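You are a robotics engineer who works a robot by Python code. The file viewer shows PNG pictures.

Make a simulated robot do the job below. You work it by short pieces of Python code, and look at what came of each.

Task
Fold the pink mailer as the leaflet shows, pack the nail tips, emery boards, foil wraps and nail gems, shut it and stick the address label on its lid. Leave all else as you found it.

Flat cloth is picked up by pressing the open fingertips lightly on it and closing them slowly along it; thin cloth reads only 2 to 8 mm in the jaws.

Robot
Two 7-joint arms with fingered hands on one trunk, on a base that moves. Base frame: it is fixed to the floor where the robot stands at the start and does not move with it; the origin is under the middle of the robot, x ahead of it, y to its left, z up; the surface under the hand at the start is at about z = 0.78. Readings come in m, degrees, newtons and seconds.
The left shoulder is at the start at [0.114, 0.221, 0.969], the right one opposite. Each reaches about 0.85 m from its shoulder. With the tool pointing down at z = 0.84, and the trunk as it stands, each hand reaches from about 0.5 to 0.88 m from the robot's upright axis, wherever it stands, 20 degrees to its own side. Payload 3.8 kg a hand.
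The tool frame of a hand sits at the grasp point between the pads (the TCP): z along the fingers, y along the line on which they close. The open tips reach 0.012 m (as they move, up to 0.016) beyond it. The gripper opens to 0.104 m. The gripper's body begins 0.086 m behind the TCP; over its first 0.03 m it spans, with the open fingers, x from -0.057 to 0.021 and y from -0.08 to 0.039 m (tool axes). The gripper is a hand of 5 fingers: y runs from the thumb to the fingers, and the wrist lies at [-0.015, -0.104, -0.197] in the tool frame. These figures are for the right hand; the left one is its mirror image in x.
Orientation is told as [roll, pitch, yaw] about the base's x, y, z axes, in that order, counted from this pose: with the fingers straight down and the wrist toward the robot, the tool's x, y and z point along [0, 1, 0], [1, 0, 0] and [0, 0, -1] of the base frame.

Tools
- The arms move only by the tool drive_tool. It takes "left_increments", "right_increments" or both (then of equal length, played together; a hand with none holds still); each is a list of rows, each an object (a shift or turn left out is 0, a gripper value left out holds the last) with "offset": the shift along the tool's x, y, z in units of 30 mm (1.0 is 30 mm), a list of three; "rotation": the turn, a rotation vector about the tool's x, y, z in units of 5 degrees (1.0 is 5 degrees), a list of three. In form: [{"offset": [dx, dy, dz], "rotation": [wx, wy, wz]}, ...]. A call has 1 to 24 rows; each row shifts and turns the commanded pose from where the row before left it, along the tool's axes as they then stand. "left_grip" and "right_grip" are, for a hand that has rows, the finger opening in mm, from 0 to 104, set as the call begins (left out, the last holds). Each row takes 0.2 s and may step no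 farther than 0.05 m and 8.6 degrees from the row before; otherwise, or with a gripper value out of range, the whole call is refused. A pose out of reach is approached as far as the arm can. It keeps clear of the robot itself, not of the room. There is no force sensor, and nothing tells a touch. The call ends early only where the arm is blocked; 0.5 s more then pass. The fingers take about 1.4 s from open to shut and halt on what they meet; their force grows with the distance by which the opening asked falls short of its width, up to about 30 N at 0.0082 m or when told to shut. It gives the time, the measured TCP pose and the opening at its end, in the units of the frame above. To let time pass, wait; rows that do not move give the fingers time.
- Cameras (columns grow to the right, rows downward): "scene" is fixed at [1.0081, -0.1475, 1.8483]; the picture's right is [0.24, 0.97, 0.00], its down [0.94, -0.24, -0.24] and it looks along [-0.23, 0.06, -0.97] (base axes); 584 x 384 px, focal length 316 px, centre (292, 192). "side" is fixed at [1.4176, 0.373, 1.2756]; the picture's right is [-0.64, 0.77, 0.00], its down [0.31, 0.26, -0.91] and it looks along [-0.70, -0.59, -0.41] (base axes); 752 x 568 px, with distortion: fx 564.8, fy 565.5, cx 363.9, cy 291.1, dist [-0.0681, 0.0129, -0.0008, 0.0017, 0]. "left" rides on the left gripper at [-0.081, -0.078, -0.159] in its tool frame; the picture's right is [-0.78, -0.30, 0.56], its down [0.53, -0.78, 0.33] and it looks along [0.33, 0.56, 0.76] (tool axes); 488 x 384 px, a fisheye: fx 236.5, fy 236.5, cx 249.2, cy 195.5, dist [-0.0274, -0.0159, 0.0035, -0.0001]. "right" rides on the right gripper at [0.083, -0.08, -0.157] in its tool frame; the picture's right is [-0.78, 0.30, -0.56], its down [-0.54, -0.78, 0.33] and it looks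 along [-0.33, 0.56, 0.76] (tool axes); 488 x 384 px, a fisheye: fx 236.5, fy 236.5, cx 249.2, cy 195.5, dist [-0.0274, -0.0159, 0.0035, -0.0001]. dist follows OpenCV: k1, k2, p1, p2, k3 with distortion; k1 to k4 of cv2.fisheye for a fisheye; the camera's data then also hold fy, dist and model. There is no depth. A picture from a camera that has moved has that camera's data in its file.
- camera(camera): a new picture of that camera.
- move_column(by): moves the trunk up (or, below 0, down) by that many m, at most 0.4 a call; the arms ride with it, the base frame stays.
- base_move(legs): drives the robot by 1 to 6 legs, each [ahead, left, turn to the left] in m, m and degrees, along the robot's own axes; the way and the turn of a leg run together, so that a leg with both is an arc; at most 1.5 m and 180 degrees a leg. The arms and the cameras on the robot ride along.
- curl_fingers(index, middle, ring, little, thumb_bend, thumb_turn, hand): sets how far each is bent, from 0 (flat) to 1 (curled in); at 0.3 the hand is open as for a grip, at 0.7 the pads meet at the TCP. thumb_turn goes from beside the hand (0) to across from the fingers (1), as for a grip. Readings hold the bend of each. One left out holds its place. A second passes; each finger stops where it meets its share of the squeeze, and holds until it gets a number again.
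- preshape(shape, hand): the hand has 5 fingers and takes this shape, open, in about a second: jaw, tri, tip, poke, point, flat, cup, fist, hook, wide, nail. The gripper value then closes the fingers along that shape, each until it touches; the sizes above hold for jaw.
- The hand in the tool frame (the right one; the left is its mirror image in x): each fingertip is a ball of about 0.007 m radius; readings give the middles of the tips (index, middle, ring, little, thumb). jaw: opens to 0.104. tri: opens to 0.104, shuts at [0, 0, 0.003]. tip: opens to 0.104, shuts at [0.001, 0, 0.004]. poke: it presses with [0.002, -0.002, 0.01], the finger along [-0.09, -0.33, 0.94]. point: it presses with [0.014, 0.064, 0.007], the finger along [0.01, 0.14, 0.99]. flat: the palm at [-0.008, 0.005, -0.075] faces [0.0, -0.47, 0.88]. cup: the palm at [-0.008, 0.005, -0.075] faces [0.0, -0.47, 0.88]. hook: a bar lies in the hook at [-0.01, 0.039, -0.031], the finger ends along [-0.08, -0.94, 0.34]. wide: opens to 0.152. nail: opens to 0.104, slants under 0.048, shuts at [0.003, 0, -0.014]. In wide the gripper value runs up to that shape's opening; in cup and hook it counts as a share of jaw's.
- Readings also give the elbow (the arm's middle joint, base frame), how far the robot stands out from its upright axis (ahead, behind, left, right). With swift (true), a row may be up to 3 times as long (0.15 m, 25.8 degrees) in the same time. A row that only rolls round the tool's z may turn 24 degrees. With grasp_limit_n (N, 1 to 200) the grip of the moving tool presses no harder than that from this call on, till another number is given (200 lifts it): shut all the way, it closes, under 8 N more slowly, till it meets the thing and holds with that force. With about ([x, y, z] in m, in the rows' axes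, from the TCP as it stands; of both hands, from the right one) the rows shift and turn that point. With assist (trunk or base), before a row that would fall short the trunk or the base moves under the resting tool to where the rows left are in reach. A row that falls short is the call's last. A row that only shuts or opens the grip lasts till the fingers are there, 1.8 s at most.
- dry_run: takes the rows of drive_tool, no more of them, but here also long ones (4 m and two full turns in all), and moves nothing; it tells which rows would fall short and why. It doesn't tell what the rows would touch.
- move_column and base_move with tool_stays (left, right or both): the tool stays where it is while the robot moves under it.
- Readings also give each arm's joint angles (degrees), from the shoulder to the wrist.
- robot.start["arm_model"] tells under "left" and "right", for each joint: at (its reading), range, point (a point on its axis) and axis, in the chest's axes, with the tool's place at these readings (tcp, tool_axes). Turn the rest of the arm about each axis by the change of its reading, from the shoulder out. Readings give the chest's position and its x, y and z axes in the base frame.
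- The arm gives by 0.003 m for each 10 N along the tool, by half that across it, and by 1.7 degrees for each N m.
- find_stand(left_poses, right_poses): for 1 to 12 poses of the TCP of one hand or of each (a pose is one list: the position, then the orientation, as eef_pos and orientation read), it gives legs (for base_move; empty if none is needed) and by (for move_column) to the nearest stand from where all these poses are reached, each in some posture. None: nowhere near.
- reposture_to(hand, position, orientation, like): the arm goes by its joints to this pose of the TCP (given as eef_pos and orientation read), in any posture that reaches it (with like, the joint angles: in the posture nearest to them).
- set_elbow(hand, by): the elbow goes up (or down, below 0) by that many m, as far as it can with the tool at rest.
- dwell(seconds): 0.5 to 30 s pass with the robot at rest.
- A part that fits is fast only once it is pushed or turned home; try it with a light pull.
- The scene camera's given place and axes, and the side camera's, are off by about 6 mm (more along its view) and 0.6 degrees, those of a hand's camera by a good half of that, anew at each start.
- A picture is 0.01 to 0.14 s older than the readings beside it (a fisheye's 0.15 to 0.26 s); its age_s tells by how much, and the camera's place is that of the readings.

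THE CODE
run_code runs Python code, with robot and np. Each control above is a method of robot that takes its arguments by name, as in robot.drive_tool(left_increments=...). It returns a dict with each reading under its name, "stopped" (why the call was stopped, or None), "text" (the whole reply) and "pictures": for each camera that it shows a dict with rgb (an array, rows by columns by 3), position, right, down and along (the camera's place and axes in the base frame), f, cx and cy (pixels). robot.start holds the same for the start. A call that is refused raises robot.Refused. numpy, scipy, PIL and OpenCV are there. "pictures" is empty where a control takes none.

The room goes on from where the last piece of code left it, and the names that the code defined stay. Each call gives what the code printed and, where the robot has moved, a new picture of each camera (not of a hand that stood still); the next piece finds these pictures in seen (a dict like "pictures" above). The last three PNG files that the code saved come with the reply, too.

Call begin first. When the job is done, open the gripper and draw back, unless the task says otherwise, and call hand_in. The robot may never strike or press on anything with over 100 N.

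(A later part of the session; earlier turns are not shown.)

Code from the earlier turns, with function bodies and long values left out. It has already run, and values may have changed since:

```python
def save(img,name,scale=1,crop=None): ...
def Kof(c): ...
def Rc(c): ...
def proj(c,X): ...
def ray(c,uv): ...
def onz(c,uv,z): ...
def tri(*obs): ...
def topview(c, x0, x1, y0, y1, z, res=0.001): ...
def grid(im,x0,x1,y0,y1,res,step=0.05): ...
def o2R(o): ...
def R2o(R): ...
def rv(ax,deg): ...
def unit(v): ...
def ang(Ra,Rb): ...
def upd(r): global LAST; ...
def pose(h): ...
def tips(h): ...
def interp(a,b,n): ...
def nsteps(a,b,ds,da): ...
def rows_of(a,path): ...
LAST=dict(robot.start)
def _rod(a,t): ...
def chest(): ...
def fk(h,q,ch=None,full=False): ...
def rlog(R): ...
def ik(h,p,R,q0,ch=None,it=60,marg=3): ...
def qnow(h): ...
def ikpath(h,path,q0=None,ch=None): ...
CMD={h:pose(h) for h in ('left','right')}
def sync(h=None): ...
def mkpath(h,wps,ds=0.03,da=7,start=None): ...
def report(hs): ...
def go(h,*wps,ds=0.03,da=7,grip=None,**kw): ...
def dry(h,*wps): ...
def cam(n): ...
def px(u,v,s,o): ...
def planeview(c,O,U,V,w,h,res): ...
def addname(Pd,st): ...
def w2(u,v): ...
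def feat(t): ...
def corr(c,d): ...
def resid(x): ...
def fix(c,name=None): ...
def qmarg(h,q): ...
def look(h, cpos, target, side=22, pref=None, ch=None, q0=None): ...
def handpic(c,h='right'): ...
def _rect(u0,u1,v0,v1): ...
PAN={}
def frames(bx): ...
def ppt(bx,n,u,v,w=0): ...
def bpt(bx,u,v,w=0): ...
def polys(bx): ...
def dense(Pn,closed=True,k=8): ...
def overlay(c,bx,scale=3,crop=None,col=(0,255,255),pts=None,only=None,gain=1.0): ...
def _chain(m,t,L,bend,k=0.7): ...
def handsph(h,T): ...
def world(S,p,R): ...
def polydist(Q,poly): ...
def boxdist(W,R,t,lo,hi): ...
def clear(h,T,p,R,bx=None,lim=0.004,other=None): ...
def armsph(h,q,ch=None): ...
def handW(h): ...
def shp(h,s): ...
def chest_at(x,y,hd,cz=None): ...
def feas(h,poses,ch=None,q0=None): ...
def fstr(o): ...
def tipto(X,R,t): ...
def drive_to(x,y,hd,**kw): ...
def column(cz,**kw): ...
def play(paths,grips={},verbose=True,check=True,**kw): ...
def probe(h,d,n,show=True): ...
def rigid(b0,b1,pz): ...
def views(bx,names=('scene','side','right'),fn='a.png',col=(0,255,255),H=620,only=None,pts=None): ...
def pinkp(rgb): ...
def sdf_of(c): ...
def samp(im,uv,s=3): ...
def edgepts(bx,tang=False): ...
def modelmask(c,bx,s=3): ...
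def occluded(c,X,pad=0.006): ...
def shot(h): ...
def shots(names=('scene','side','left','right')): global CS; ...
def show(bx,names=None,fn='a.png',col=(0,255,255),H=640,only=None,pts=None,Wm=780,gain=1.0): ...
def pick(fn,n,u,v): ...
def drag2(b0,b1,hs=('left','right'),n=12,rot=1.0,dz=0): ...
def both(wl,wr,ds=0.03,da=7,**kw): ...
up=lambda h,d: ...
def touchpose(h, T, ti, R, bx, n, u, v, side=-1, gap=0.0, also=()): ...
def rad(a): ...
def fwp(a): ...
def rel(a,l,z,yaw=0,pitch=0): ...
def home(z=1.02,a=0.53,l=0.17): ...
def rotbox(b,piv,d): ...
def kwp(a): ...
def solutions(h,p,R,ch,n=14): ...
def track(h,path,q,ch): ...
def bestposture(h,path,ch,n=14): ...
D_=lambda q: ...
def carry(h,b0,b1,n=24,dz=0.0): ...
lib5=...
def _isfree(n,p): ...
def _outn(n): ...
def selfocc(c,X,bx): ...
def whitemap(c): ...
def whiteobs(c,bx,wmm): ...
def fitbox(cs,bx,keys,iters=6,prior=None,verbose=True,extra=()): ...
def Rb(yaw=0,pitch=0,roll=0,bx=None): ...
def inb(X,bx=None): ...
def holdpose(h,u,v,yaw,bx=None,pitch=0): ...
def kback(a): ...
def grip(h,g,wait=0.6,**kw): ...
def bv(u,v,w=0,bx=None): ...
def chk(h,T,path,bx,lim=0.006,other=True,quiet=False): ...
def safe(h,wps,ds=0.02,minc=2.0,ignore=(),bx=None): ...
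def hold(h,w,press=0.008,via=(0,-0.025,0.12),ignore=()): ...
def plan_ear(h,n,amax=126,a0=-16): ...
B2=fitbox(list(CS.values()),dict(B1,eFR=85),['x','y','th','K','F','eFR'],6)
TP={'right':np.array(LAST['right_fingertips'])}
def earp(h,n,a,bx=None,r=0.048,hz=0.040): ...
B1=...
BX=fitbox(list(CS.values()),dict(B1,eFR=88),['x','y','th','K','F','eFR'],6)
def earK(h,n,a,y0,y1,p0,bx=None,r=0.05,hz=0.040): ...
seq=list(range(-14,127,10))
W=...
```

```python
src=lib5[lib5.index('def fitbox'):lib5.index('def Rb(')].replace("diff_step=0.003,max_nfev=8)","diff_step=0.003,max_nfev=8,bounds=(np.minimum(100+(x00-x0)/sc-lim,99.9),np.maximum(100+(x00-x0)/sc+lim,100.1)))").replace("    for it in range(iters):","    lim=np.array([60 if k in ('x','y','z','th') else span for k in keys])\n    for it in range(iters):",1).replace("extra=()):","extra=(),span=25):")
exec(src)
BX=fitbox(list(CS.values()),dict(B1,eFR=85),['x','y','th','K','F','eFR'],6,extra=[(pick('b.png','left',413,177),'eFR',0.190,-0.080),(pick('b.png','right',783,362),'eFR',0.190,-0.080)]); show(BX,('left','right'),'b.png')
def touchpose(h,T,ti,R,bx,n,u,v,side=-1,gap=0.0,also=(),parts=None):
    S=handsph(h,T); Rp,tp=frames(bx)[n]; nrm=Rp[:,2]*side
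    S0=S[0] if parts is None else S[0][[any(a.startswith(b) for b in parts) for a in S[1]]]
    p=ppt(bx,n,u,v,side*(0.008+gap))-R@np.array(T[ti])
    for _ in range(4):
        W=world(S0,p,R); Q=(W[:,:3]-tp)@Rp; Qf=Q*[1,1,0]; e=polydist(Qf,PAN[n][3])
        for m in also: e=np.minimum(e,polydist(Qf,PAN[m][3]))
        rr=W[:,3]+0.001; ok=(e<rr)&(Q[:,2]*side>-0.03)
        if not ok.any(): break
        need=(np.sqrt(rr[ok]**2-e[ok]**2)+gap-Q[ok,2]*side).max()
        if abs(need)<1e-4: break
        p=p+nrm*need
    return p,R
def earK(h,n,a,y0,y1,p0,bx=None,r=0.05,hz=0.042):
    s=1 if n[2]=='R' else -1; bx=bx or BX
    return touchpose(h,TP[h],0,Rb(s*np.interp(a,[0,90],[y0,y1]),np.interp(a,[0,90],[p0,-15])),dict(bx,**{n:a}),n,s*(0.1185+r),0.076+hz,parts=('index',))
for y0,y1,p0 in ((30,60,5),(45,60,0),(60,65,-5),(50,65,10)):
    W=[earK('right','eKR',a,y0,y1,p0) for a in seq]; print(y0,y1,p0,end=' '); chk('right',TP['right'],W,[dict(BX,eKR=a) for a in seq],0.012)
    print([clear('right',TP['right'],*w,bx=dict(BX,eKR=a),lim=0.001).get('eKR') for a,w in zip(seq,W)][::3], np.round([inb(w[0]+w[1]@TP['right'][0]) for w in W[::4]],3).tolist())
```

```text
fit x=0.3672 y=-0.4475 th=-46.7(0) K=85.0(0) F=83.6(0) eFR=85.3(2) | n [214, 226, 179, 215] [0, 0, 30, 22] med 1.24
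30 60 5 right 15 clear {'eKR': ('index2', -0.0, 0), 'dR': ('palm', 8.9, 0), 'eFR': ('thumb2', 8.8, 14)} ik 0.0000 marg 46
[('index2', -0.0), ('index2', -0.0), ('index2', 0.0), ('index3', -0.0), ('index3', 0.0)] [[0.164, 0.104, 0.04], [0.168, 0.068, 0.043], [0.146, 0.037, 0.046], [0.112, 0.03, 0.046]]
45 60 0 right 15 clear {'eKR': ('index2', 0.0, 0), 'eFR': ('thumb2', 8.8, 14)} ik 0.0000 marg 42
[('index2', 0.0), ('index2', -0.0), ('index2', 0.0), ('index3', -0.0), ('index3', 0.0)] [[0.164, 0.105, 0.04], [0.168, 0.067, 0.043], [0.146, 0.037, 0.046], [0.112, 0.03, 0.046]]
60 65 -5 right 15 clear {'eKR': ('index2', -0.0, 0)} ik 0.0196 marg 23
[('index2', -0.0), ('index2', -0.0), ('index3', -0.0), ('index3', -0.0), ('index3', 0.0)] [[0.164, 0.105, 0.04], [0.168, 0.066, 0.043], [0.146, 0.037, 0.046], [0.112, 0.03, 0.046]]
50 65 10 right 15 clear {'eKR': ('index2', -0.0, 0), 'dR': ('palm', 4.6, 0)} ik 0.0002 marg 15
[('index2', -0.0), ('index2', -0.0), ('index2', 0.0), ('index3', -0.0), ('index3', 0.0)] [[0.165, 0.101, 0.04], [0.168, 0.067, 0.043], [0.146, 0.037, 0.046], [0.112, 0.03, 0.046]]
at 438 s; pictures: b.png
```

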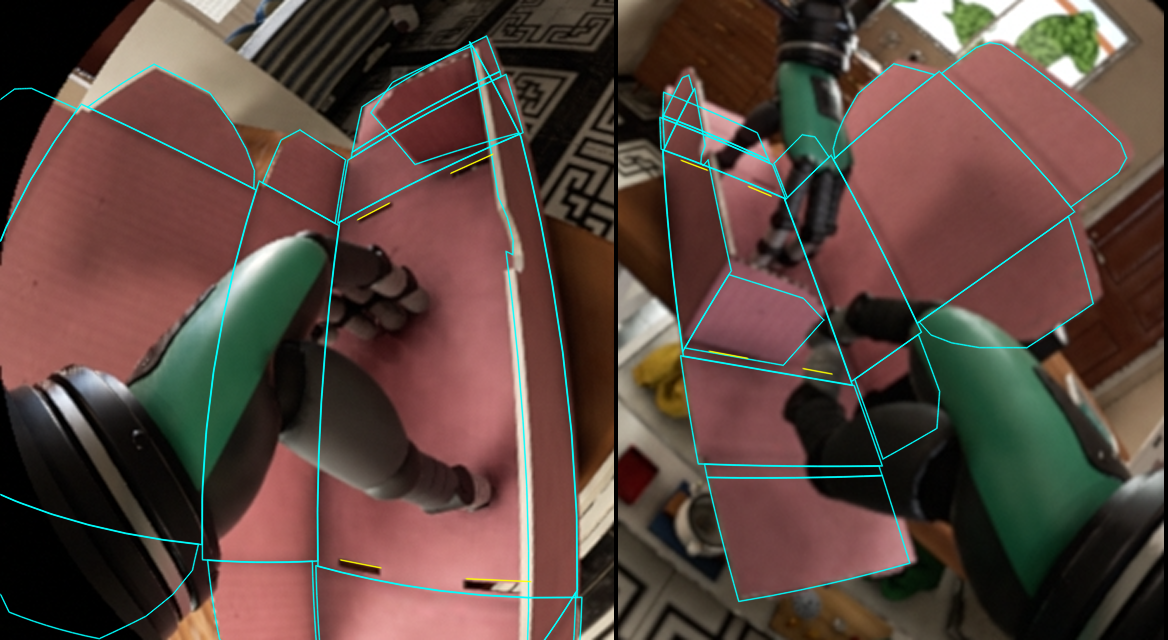

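```python
def shots(names=('scene','side','left','right')):
    global CS
    upd(robot.dwell(seconds=0.5)); CS={n:shot(n) for n in names}; return CS
shots(); BX=fitbox(list(CS.values()),BX,['x','y','th','K','F'],5)
eK=lambda a,h='right',n='eKR': earK(h,n,a,45,60,0)
w0=eK(-14)
safe('right',[(w0[0]+bv(0.06,-0.08,0.06),w0[1]),(w0[0]+bv(0.055,0.0,0.03),w0[1]),(w0[0]+bv(0.02,0.005,0.005),w0[1]),w0])
for a0,a1 in ((-8,58),(64,124)):
    play({'right':[eK(a) for a in range(a0,a1+1,6)]}); print(LAST['right_fingertips'][0])
    shots(); B1=fitbox(list(CS.values()),dict(BX,eKR=a1-5),['x','y','th','K','eKR'],6)
    show(B1,('left','right'),'b.png' if a0<0 else 'c.png')
```

```text
fit x=0.3643 y=-0.4476 th=-47.1(0) K=84.2(0) F=84.7(0) | n [212, 227, 181, 215] [0, 0, 29, 25] med 1.16
right 15 clear {'eKR': ('thumb3', -0.7, 14)} ik 0.0000 marg 40
Traceback (most recent call last):
  File "code75", line 8, in <module>
    safe('right',[(w0[0]+bv(0.06,-0.08,0.06),w0[1]),(w0[0]+bv(0.055,0.0,0.03),w0[1]),(w0[0]+bv(0.02,0.005,0.005),w0[1]),w0])
    ~~~~^^^^^^^^^^^^^^^^^^^^^^^^^^^^^^^^^^^^^^^^^^^^^^^^^^^^^^^^^^^^^^^^^^^^^^^^^^^^^^^^^^^^^^^^^^^^^^^^^^^^^^^^^^^^^^^^^^^^
  File "code68", line 19, in safe
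    if bad: raise RuntimeError('too close %s'%bad)
            ^^^^^^^^^^^^^^^^^^^^^^^^^^^^^^^^^^^^^^
RuntimeError: too close {'eKR': ('thumb3', -0.7, 14)}
at 438 s; pictures: scene, side
```

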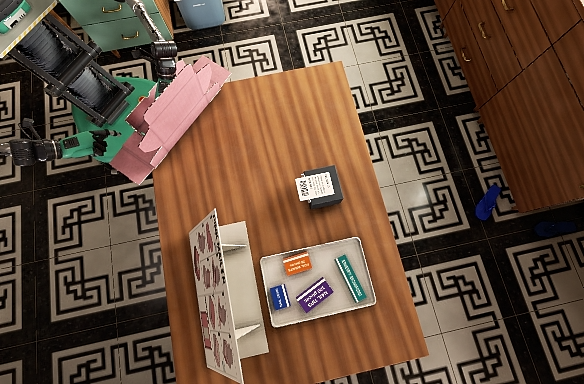

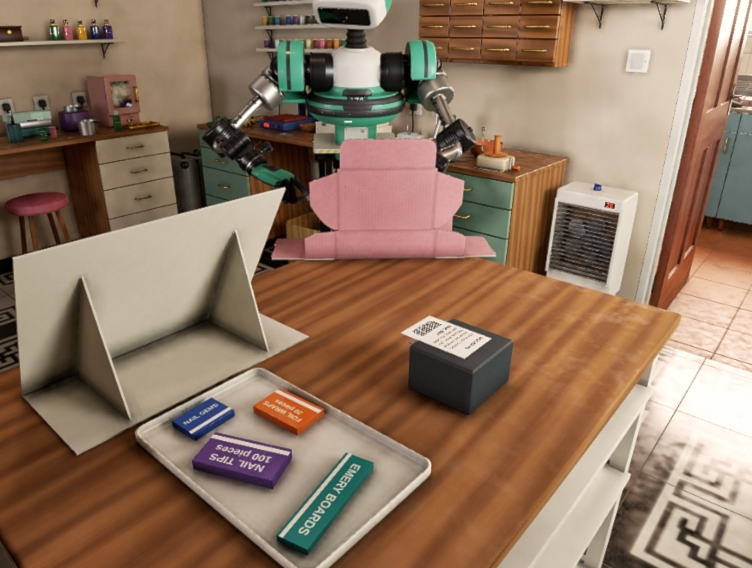

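```python
w0=eK(-8); w0=(w0[0]+[0,0,0.004],w0[1])
safe('right',[(w0[0]+bv(0.06,-0.08,0.06),w0[1]),(w0[0]+bv(0.055,0.0,0.03),w0[1]),(w0[0]+bv(0.02,0.003,0.012),w0[1]),w0],minc=0.5)
for a0,a1 in ((-2,58),(64,124)):
    play({'right':[eK(a) for a in range(a0,a1+1,6)]}); print(LAST['right_fingertips'][0])
    shots(); B1=fitbox(list(CS.values()),dict(BX,eKR=a1-5),['x','y','th','K','eKR'],6)
    show(B1,('left','right'),'b.png' if a0<0 else 'c.png')
```

```text
right 13 clear {'eKR': ('thumb3', 6.1, 12)} ik 0.0000 marg 46
  right pos [ 0.562  -0.5642  0.822 ] ori [ 0.  -0.3 87.8] err mm [-0.8  0.2 -3. ] deg 0.3 open 0.096 q [ 62  22 -38  50  65 -62 -38]
  right pos [ 0.5263 -0.5911  0.8138] ori [ -0.1 -10.   96.2] err mm [ 5.4 -1.6 -2.5] deg 1.4 open 0.096 q [ 49  31 -34  68  76 -58 -47]
[0.01, 0.0609, 0.0007]
fit x=0.3589 y=-0.4495 th=-49.7(0) K=108.0(0) eKR=27.6(2) | n [197, 228, 148, 166] [0, 0, 28, 8] med 1.10
  right pos [ 0.4897 -0.5547  0.816 ] ori [  0.1 -16.3 102.1] err mm [ 6.5 -3.5  4.6] deg 1.5 open 0.0001 q [ 48  26 -33  66  80 -57 -55]
[0.0146, 0.0642, -0.0016]
fit x=0.3302 y=-0.4275 th=-55.4(0) K=102.5(0) eKR=93.6(109) | n [201, 251, 133, 167] [0, 0, 28, 9] med 1.01
at 448 s; pictures: scene, right, side, b.png, c.png
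```

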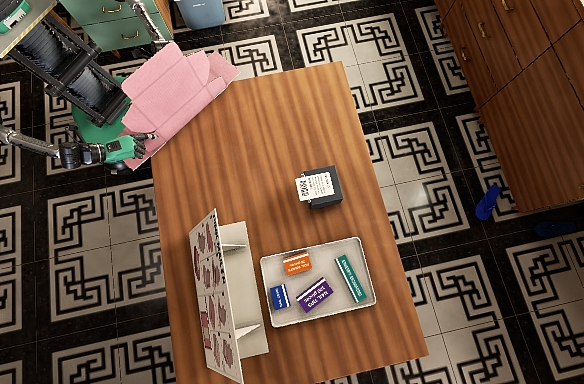

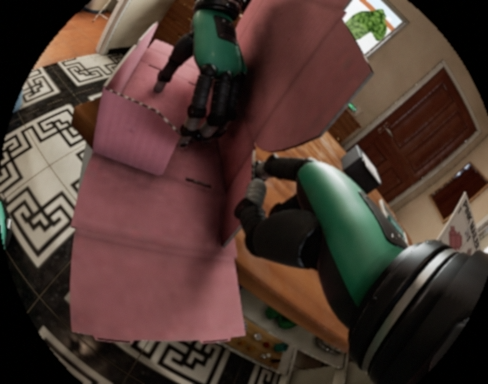

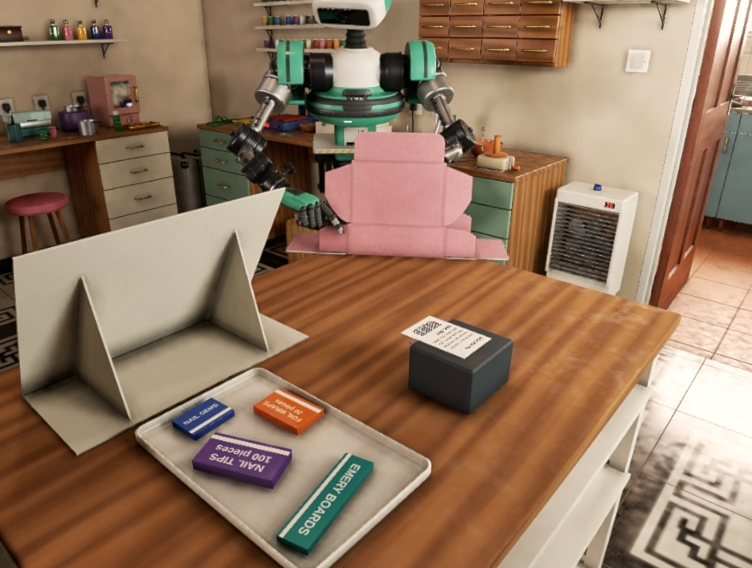

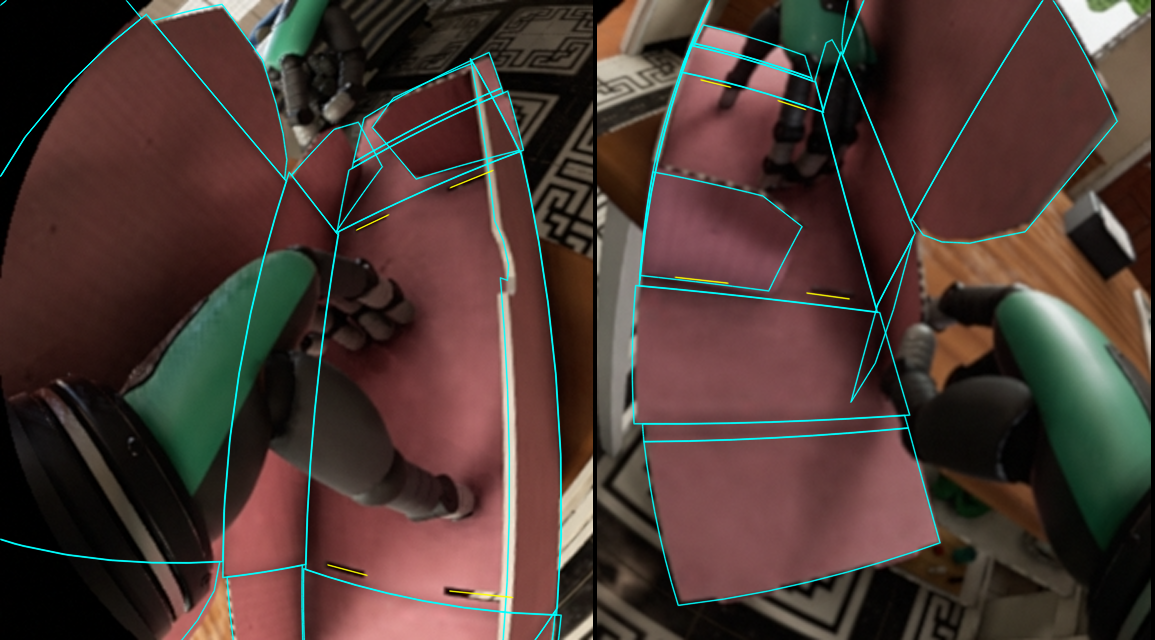

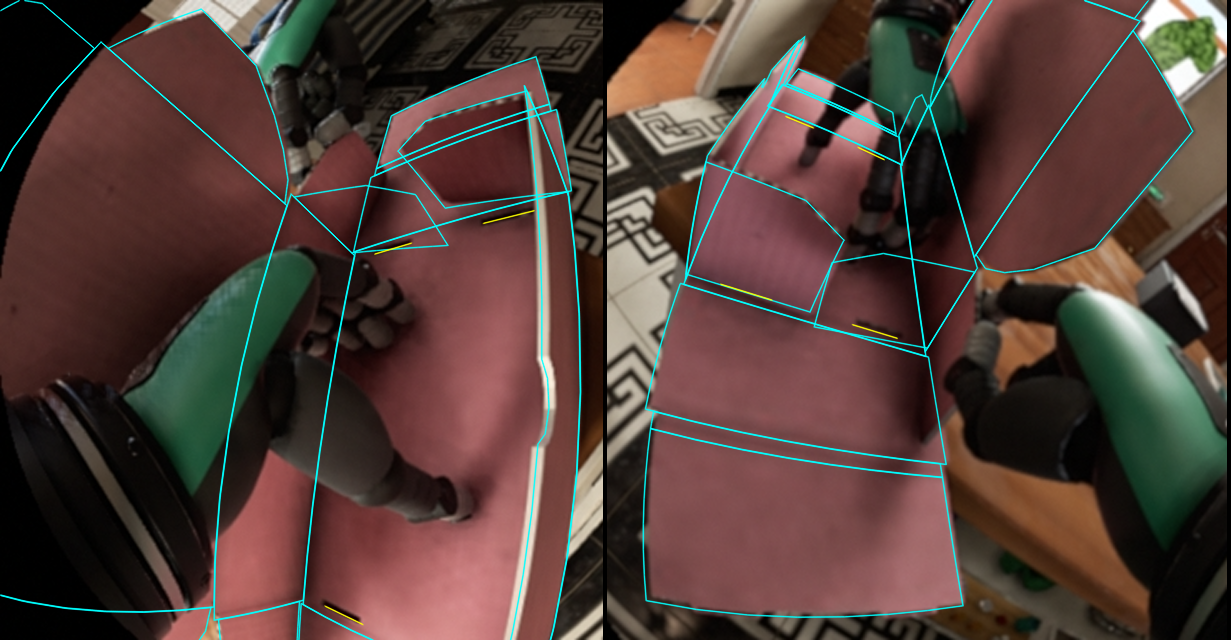

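```python
B1=dict(B1,eKR=15); print(inb(tips('right')[0],B1))
p=CMD['right'][0]
go('right',(p+bv(0.02,0.025,0.0,B1),None),(p+bv(0.06,0.045,0.01,B1),None),(p+bv(0.12,0.04,0.04,B1),None),ds=0.008)
go('right',(CMD['right'][0]+bv(0.0,-0.12,0.06,B1),Rb(45,-5)))
shots(); BX=fitbox(list(CS.values()),dict(B1,K=95,eKR=10),['x','y','th','K','lid','F','eKR','eFR'],7); show(BX,('left','right'),'b.png'); show(BX,('scene','side'))
```

```text
[0.1334 0.069  0.0527]
  right pos [ 0.5843 -0.6267  0.8487] ori [  0.1 -15.3 102.9] err mm [ 0.   0.6 -2.7] deg 0.3 open 0.0959 q [ 56  31 -26  52  87 -69 -68]
  right pos [ 0.4844 -0.6959  0.9086] ori [-0.2 -5.3 88.1] err mm [-1.1 -0.5 -2.8] deg 0.4 open 0.0959 q [ 37  54 -26 105  74 -65 -17]
fit x=0.3305 y=-0.4287 th=-55.4(0) K=93.3(1) lid=-3.4(1) F=84.6(0) eKR=0.0(1) eFR=91.7(4) | n [218, 249, 161, 202] [0, 0, 27, 33] med 1.13
at 454 s; pictures: scene, right, side, b.png, a.png
```

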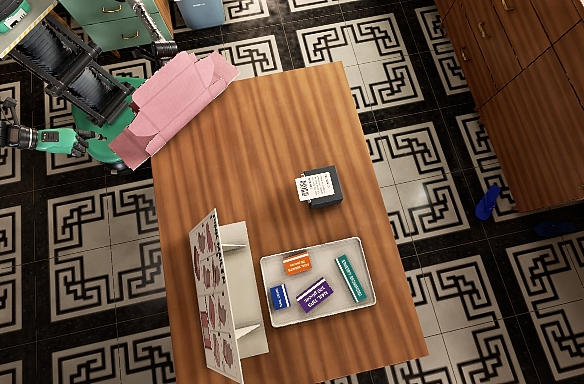

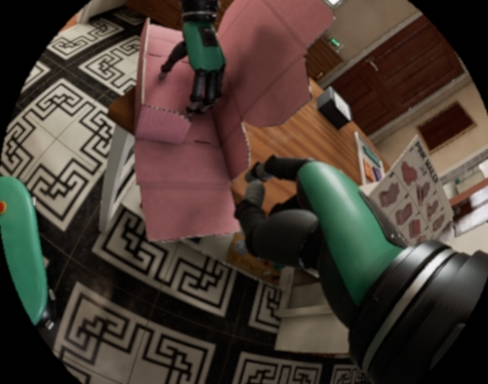

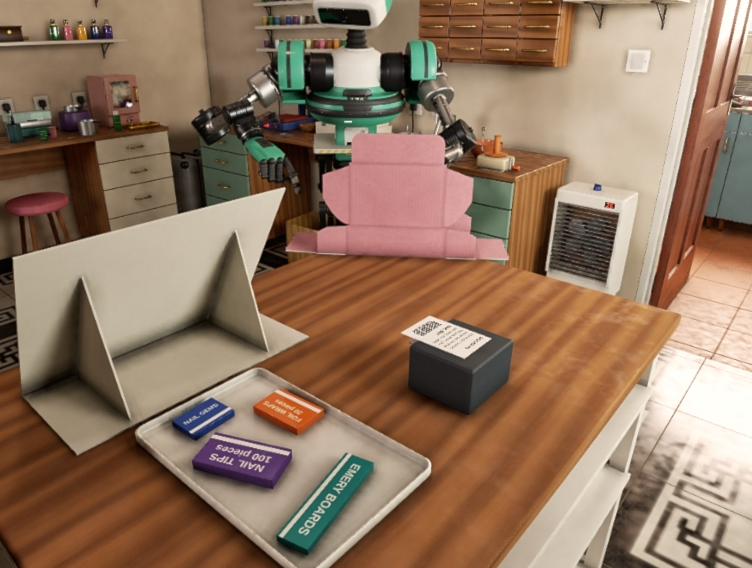

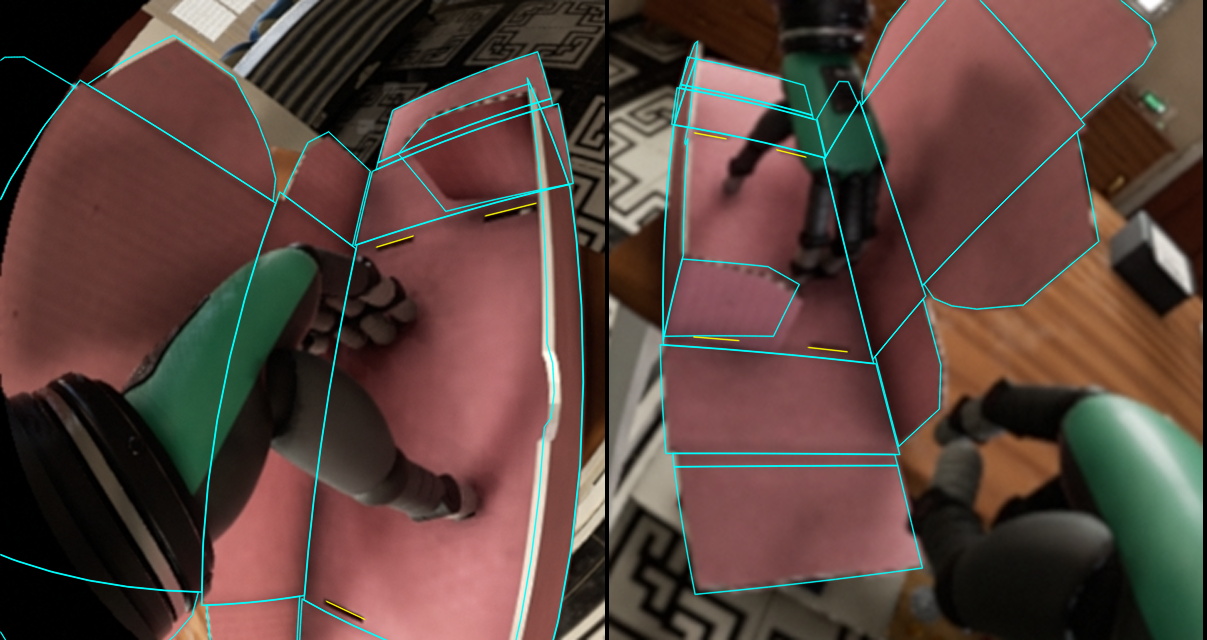

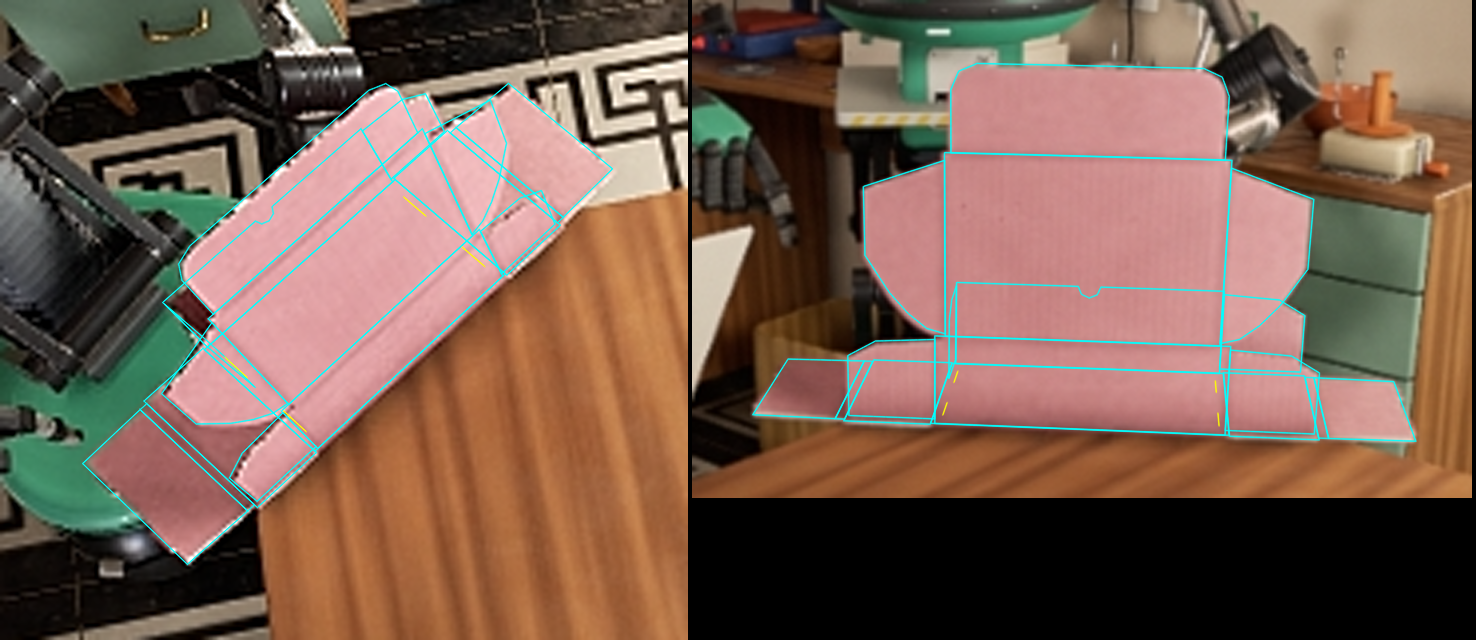

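```python
BX['eFR']=85; print(inb(tips('left')))
Rr=Rb(30,-15)
def kback(a,h='right',u=0.108): return touchpose(h,TP[h],0,Rr,dict(BX,K=a),'K',u,0.13,side=1,parts=('index',))
safe('right',[(kback(104)[0]+bv(0.0,-0.015,0.08),Rr),kback(104)])
sq=(100,95,90,85,80,76,73); chk('right',TP['right'],[kback(a) for a in sq],[dict(BX,K=a) for a in sq],0.01)
play({'right':[kback(a) for a in sq+(80,88,96,104)]})
safe('right',[(CMD['right'][0]+bv(0.0,-0.015,0.08),None),(CMD['right'][0]+bv(0.1,-0.06,0.08),Rb(45,-5))],bx=dict(BX,K=85))
shots(); BX=fitbox(list(CS.values()),dict(BX,K=85),['x','y','th','K','lid','F'],6)
for v in (0.0,0.005,0.01):
    w=holdpose('left',0.0,v,-70); print(v,[(k,clear('left',LAST['left_fingertips'],*w,bx=dict(BX,K=k,lid=0),lim=0.012)) for k in (90,)])
```

```text
[[ 0.0616  0.0188  0.0093]
 [ 0.0496  0.0324  0.011 ]
 [ 0.0469  0.0497  0.0141]
 [ 0.0382  0.0628  0.0302]
 [-0.0356 -0.0242  0.0097]]
right 13 clear {'eFR': ('thumb2', 2.7, 12)} ik 0.0000 marg 34
  right pos [ 0.4247 -0.5477  0.8131] ori [  0.3 -15.   64.7] err mm [ 1.1 -0.2 -2.2] deg 0.3 open 0.0959 q [ 35  28 -40  97  20 -52  24]
right 7 clear {'K': ('index3', 0.0, 0), 'lid': ('index2', 1.3, 0), 'eFR': ('thumb2', 5.6, 0), 'eKR': ('index2', 2.7, 0), 'dR': ('index2', 2.2, 0)} ik 0.0000 marg 47
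  right pos [ 0.4229 -0.5467  0.8133] ori [  0.2 -15.   64.5] err mm [-0.7  0.8 -2. ] deg 0.2 open 0.0959 q [ 35  28 -41  98  20 -51  24]
right 11 clear {} ik 0.0000 marg 30
  right pos [ 0.4295 -0.6649  0.8931] ori [-0.1 -5.1 79.7] err mm [-1.5 -1.  -2.2] deg 0.2 open 0.0 q [ 35  50 -30 114  56 -65   4]
fit x=0.3310 y=-0.4282 th=-55.6(0) K=84.5(1) lid=-2.6(2) F=84.1(0) | n [207, 246, 164, 186] [0, 0, 28, 38] med 1.21
0.0 [(90, {'base': ('index3', 0.2), 'K': ('little2', 9.0), 'lid': ('little1', 11.8), 'table': ('index3', 2.2)})]
0.005 [(90, {'base': ('index3', 0.2), 'K': ('little2', 4.0), 'lid': ('little1', 7.1), 'table': ('index3', 2.2)})]
0.01 [(90, {'base': ('index3', 0.2), 'K': ('little2', -1.0), 'lid': ('little1', 2.4), 'table': ('index3', 2.2)})]
at 463 s; pictures: scene, right, side
```

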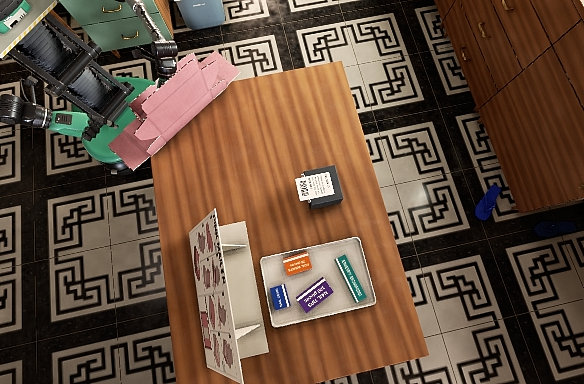

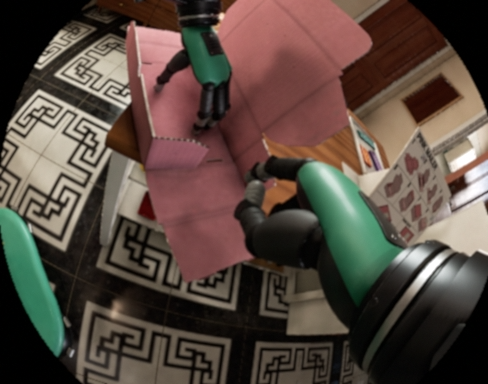

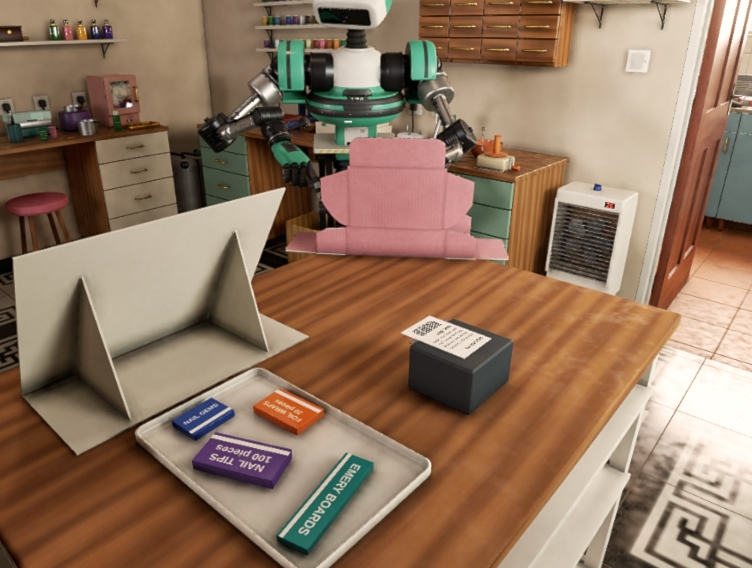

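```python
go('left',up('left',0.018),ds=0.006)
drive_to(-0.075,-0.83,38,tool_stays='both')
shots(); BX=fitbox(list(CS.values()),BX,['x','y','th','K','lid','F'],5)
w=holdpose('left',-0.005,0.012,-70); print(clear('left',LAST['left_fingertips'],*w,bx=BX,lim=0.012))
go('left',(w[0]+[0,0,0.008],w[1]),ds=0.006); go('left',(w[0]-[0,0,0.009],w[1]),ds=0.006); print(inb(tips('left')))
eK=lambda a,h='right',n='eKR': earK(h,n,a,72,65,-15,hz=np.interp(a,[0,90],[0.026,0.036]))
seq=list(range(-10,127,8)); W=[eK(a) for a in seq]; chk('right',TP['right'],W,[dict(BX,eKR=a) for a in seq],0.012)
print([clear('right',TP['right'],*w,bx=dict(BX,eKR=a),lim=0.001).get('eKR') for a,w in zip(seq,W)][::2], np.round([inb(w[0]+w[1]@TP['right'][0]) for w in W[::4]],3).tolist())
```

```text
left pos [ 0.3388 -0.4396  0.8024] ori [  0.1  -0.9 -27.3] err mm [ 0.   2.1 -1. ] deg 0.1 open 0.0863 q [ 55  17 -41  63  68 -69 -50]
base [-0.0733, -0.8324, 37.8] None
fit x=0.3306 y=-0.4288 th=-55.6(0) K=84.9(1) lid=-3.5(1) F=84.9(0) | n [206, 244, 165, 187] [0, 0, 28, 38] med 1.02
{'base': ('middle3', 0.6), 'K': ('little3', 0.5), 'lid': ('little1', 6.3), 'table': ('middle3', 2.6)}
  left pos [ 0.3379 -0.4177  0.8024] ori [  0.1  -1.1 -35.8] err mm [0.2 0.1 1. ] deg 0.4 open 0.087 q [ 52  21 -40  69  69 -72 -51]
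  left pos [ 0.3391 -0.4187  0.7941] ori [  0.6  -0.9 -35.6] err mm [ 1.4 -0.9  9.7] deg 0.6 open 0.0858 q [ 52  20 -40  67  69 -70 -53]
[[ 0.0468  0.0254  0.0102]
 [ 0.0396  0.0408  0.0111]
 [ 0.0354  0.0564  0.0144]
 [ 0.0288  0.0706  0.0305]
 [-0.053  -0.0051  0.0086]]
right 18 clear {'eKR': ('index2', 0.0, 0), 'eFR': ('thumb2', 11.9, 17)} ik 0.0000 marg 30
[('index2', 0.0), ('index2', 0.0), ('index2', -0.0), ('index3', 0.0), ('index3', -0.0), ('index3', 0.0), ('index3', -0.0), ('index3', -0.0), ('index3', 0.0)] [[0.165, 0.104, 0.024], [0.168, 0.068, 0.029], [0.154, 0.043, 0.035], [0.13, 0.03, 0.04], [0.102, 0.032, 0.04]]
at 470 s; pictures: scene, left, side
```

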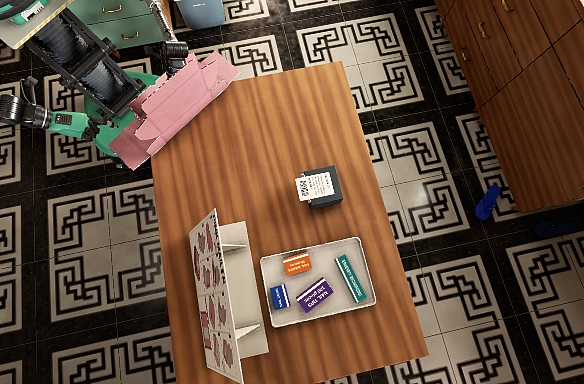

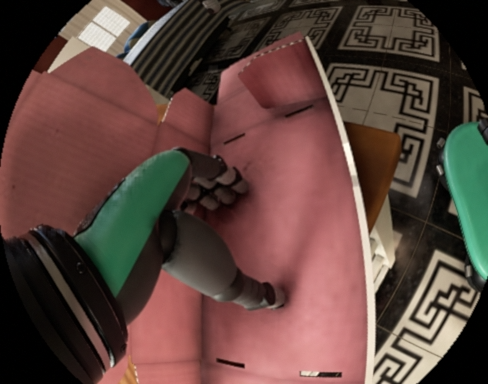

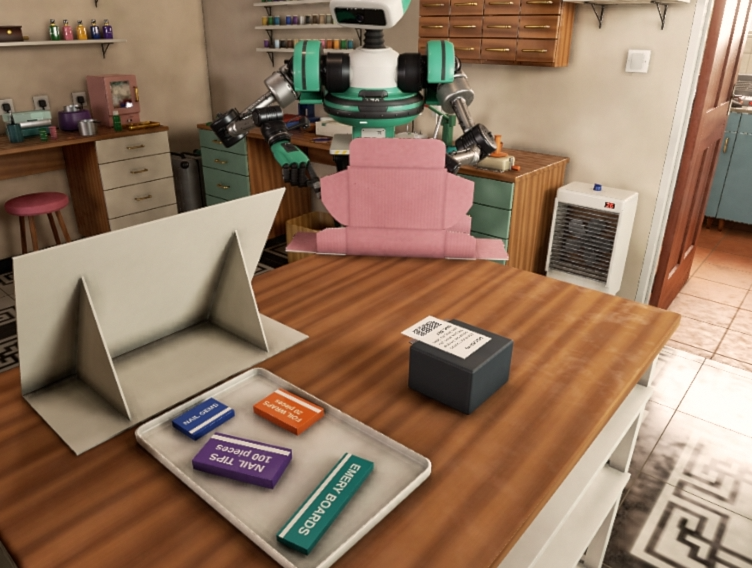

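```python
w0=eK(-9)
safe('right',[(w0[0]+bv(0.06,-0.08,0.06),w0[1]),(w0[0]+bv(0.06,0.0,0.03),w0[1]),(w0[0]+bv(0.02,0.003,0.008),w0[1]),w0],minc=0.5)
play({'right':[eK(a) for a in range(-2,41,6)]}); print(LAST['right_fingertips'][0],LAST['left_fingertips'][3])
shots(); B1=fitbox(list(CS.values()),dict(BX,eKR=35,K=88),['x','y','th','K','eKR'],6); show(B1,('left','right'),'b.png')
```

```text
right 15 clear {'eKR': ('thumb3', 5.9, 14)} ik 0.0000 marg 29
  right pos [ 0.5385 -0.5604  0.7886] ori [ -0.1 -15.3 106.4] err mm [-1.7  0.2 -0. ] deg 0.3 open 0.0 q [ 61  19 -32  35  89 -67 -81]
  right pos [ 0.4926 -0.5899  0.7979] ori [ -0.2 -15.4 103.2] err mm [-1.  -1.7  0.3] deg 0.5 open 0.0959 q [ 45  32 -34  68  88 -61 -63]
[0.0137, 0.0626, 0.0002] [0.0422, 0.0512, -0.0161]
fit x=0.3332 y=-0.4272 th=-55.9(0) K=94.1(0) eKR=36.7(1) | n [194, 240, 147, 178] [0, 0, 2, 8] med 0.93
at 476 s; pictures: scene, right, side, b.png
```

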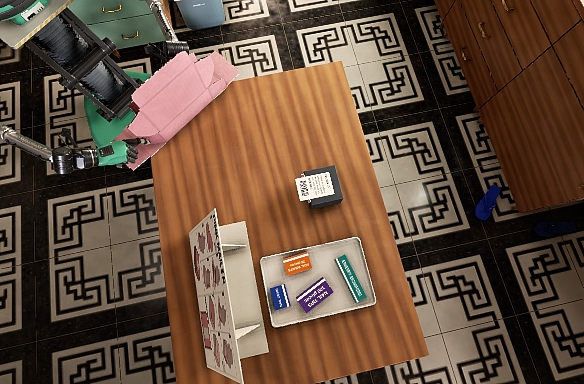

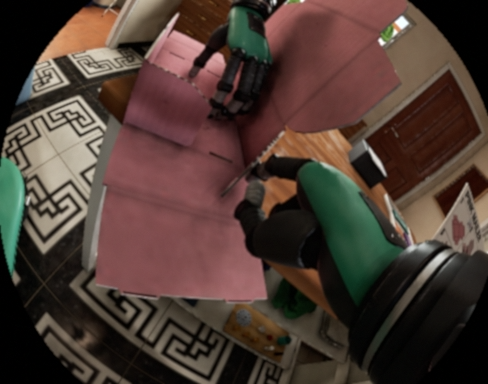

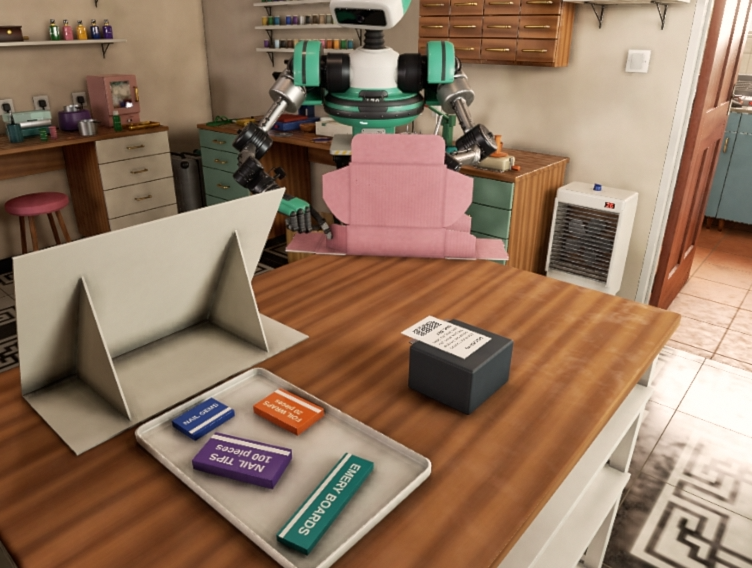

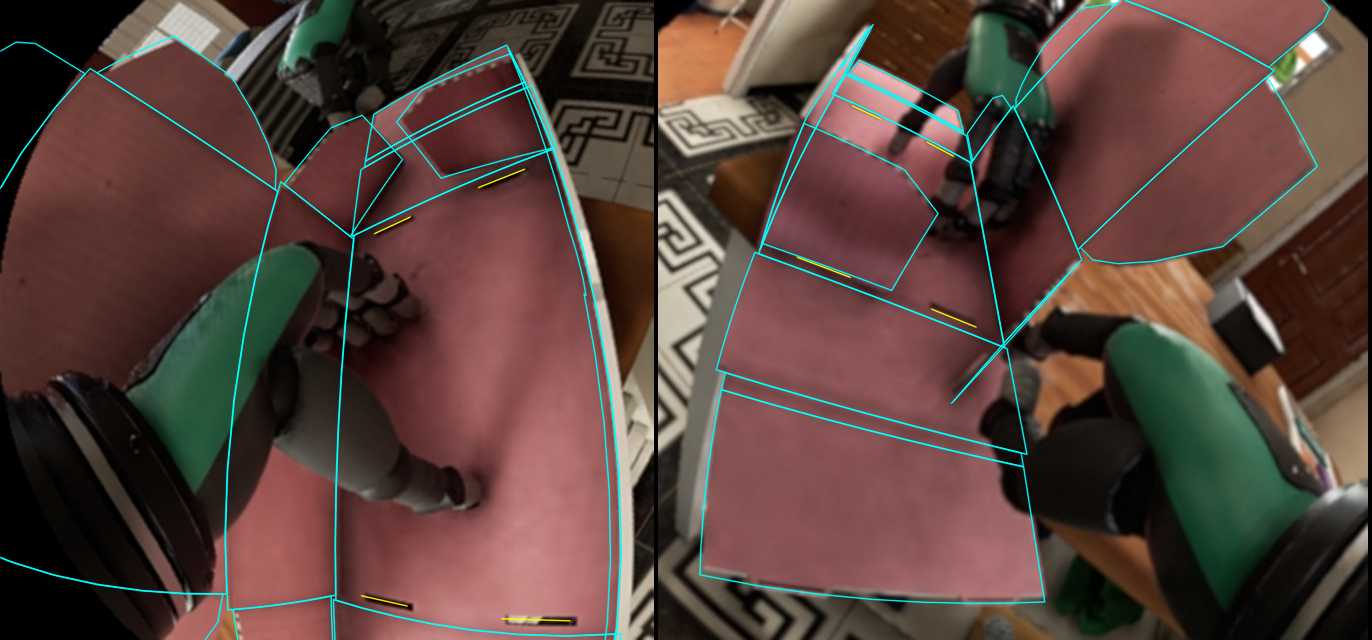

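```python
BX.update(K=89)
play({'right':[eK(a) for a in range(46,89,6)]}); print(LAST['right_fingertips'][0])
e=np.linalg.norm(pose('right')[0]-CMD['right'][0])
if e<0.004:
    play({'right':[eK(a) for a in list(range(94,125,6))+[127]]}); print(LAST['right_fingertips'][0])
shots(); B1=fitbox(list(CS.values()),dict(BX,eKR=122,K=88),['x','y','th','K','eKR'],6); show(B1,('left','right'),'b.png')
```

```text
right pos [ 0.4485 -0.5774  0.8006] ori [ -0.2 -15.3  99.6] err mm [-1.1 -0.7 -1. ] deg 0.4 open 0.0959 q [ 39  34 -35  82  81 -55 -50]
[0.0136, 0.0618, -0.0001]
  right pos [ 0.4335 -0.5458  0.8042] ori [  0.  -15.4  99.5] err mm [-1.1  0.6  2.5] deg 0.4 open 0.0959 q [ 42  30 -37  80  77 -54 -46]
[0.0136, 0.0618, -0.0001]
fit x=0.3322 y=-0.4270 th=-55.8(0) K=92.6(0) eKR=129.4(1) | n [194, 255, 140, 207] [0, 0, 3, 32] med 1.11
at 481 s; pictures: scene, right, side, b.png
```

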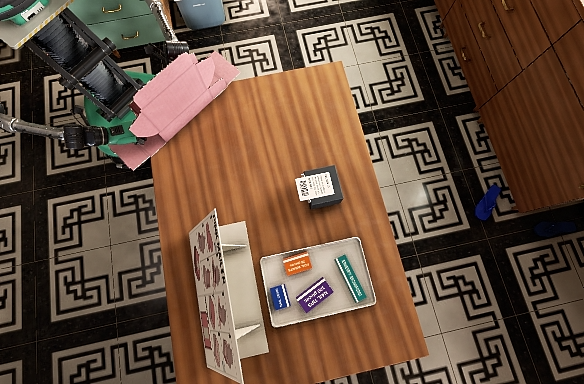

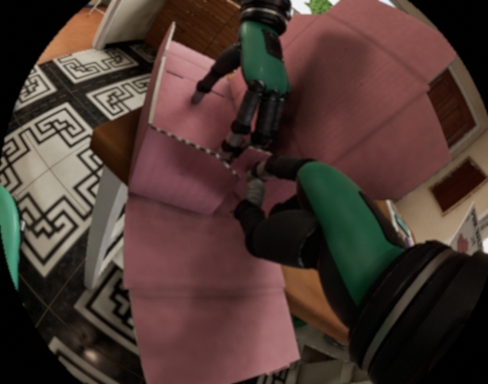

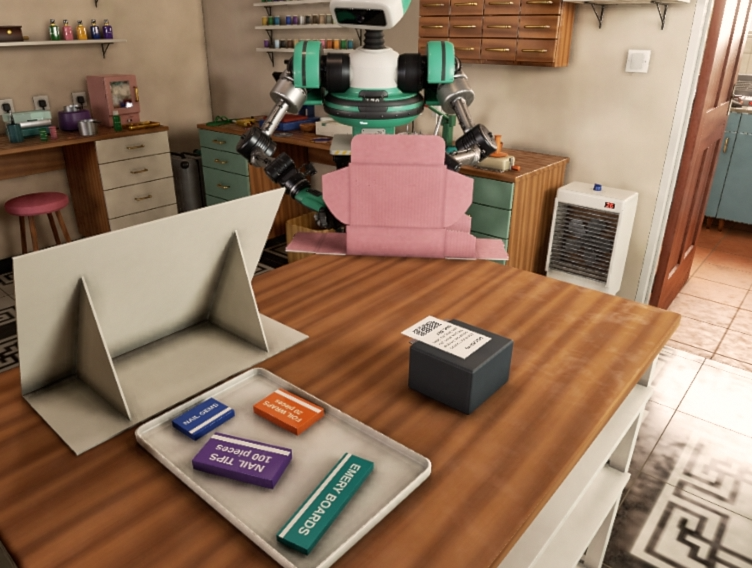

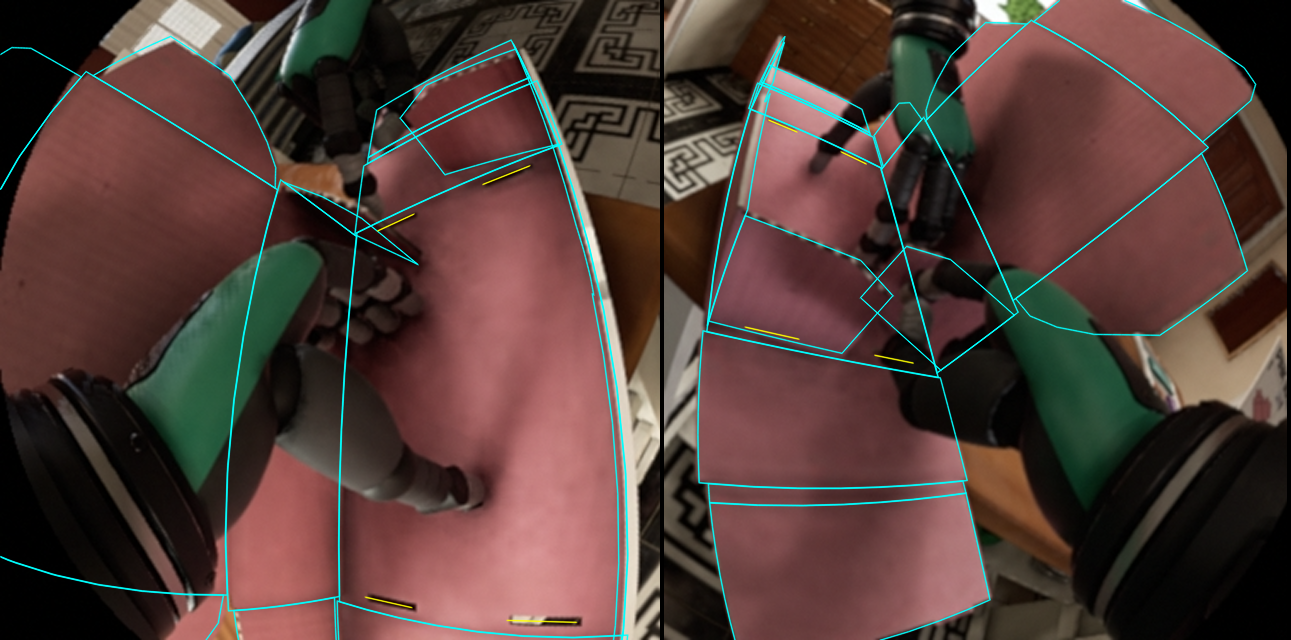

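```python
play({'right':[eK(a) for a in range(121,60,-6)]})
go('right',(CMD['right'][0]+bv(0.04,-0.01,0.03),None),(CMD['right'][0]+bv(0.08,-0.08,0.13),Rb(40,0)))
go('left',up('left',0.018),ds=0.006); go('left',(CMD['left'][0]+bv(0,-0.015,0.02),None),(CMD['left'][0]+bv(0,-0.035,0.11),None),(CMD['left'][0]+bv(-0.15,-0.11,0.15),Rb(-40,0)),ds=0.02)
upd(robot.preshape(shape='point',hand='left')); upd(robot.preshape(shape='jaw',hand='right')); grip('right',88)
drive_to(-0.19,-0.66,31,tool_stays='both')
shots(); BX=fitbox(list(CS.values()),dict(B1,K=88,eKR=88),['x','y','th','K','lid','F','eKR','eFR'],7); show(BX,('left','right'),'b.png')
```

```text
right pos [ 0.471  -0.5898  0.7996] ori [ -0.3 -15.2 101.5] err mm [-0.9 -1.8  1.2] deg 0.4 open 0.0959 q [ 41  34 -33  76  85 -58 -57]
  right pos [ 0.4485 -0.7012  0.9287] ori [ 0.  -0.1 74. ] err mm [-2.6 -2.   0.3] deg 0.4 open 0.0004 q [ 39  59 -28 115  68 -70   2]
  left pos [ 0.3373 -0.4179  0.8022] ori [ -0.1  -0.8 -35.7] err mm [-0.4 -0.1 -0.2] deg 0.2 open 0.0873 q [ 52  20 -40  68  69 -72 -51]
  left pos [ 0.1616 -0.3564  0.9509] ori [-0.1 -0.1 -5.7] err mm [-0.6 -0.1 -1.5] deg 0.2 open 0.0886 q [ 33  55 -15 116  72 -79 -10]
right opening 0.0879 [[0.0062, 0.0504, 0.0044], [-0.0112, 0.0515, 0.0039], [-0.0273, 0.0521, 0.0001], [-0.0438, 0.0519, -0.0153], [0.0001, -0.0527, 0.0028]]
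base [-0.1919, -0.6598, 31.5] None
fit x=0.3317 y=-0.4286 th=-55.4(0) K=90.5(1) lid=-1.1(1) F=83.2(0) eKR=85.3(1) eFR=84.0(2) | n [215, 257, 218, 247] [0, 0, 40, 46] med 1.26
at 501 s; pictures: scene, right, left, side, b.png
```

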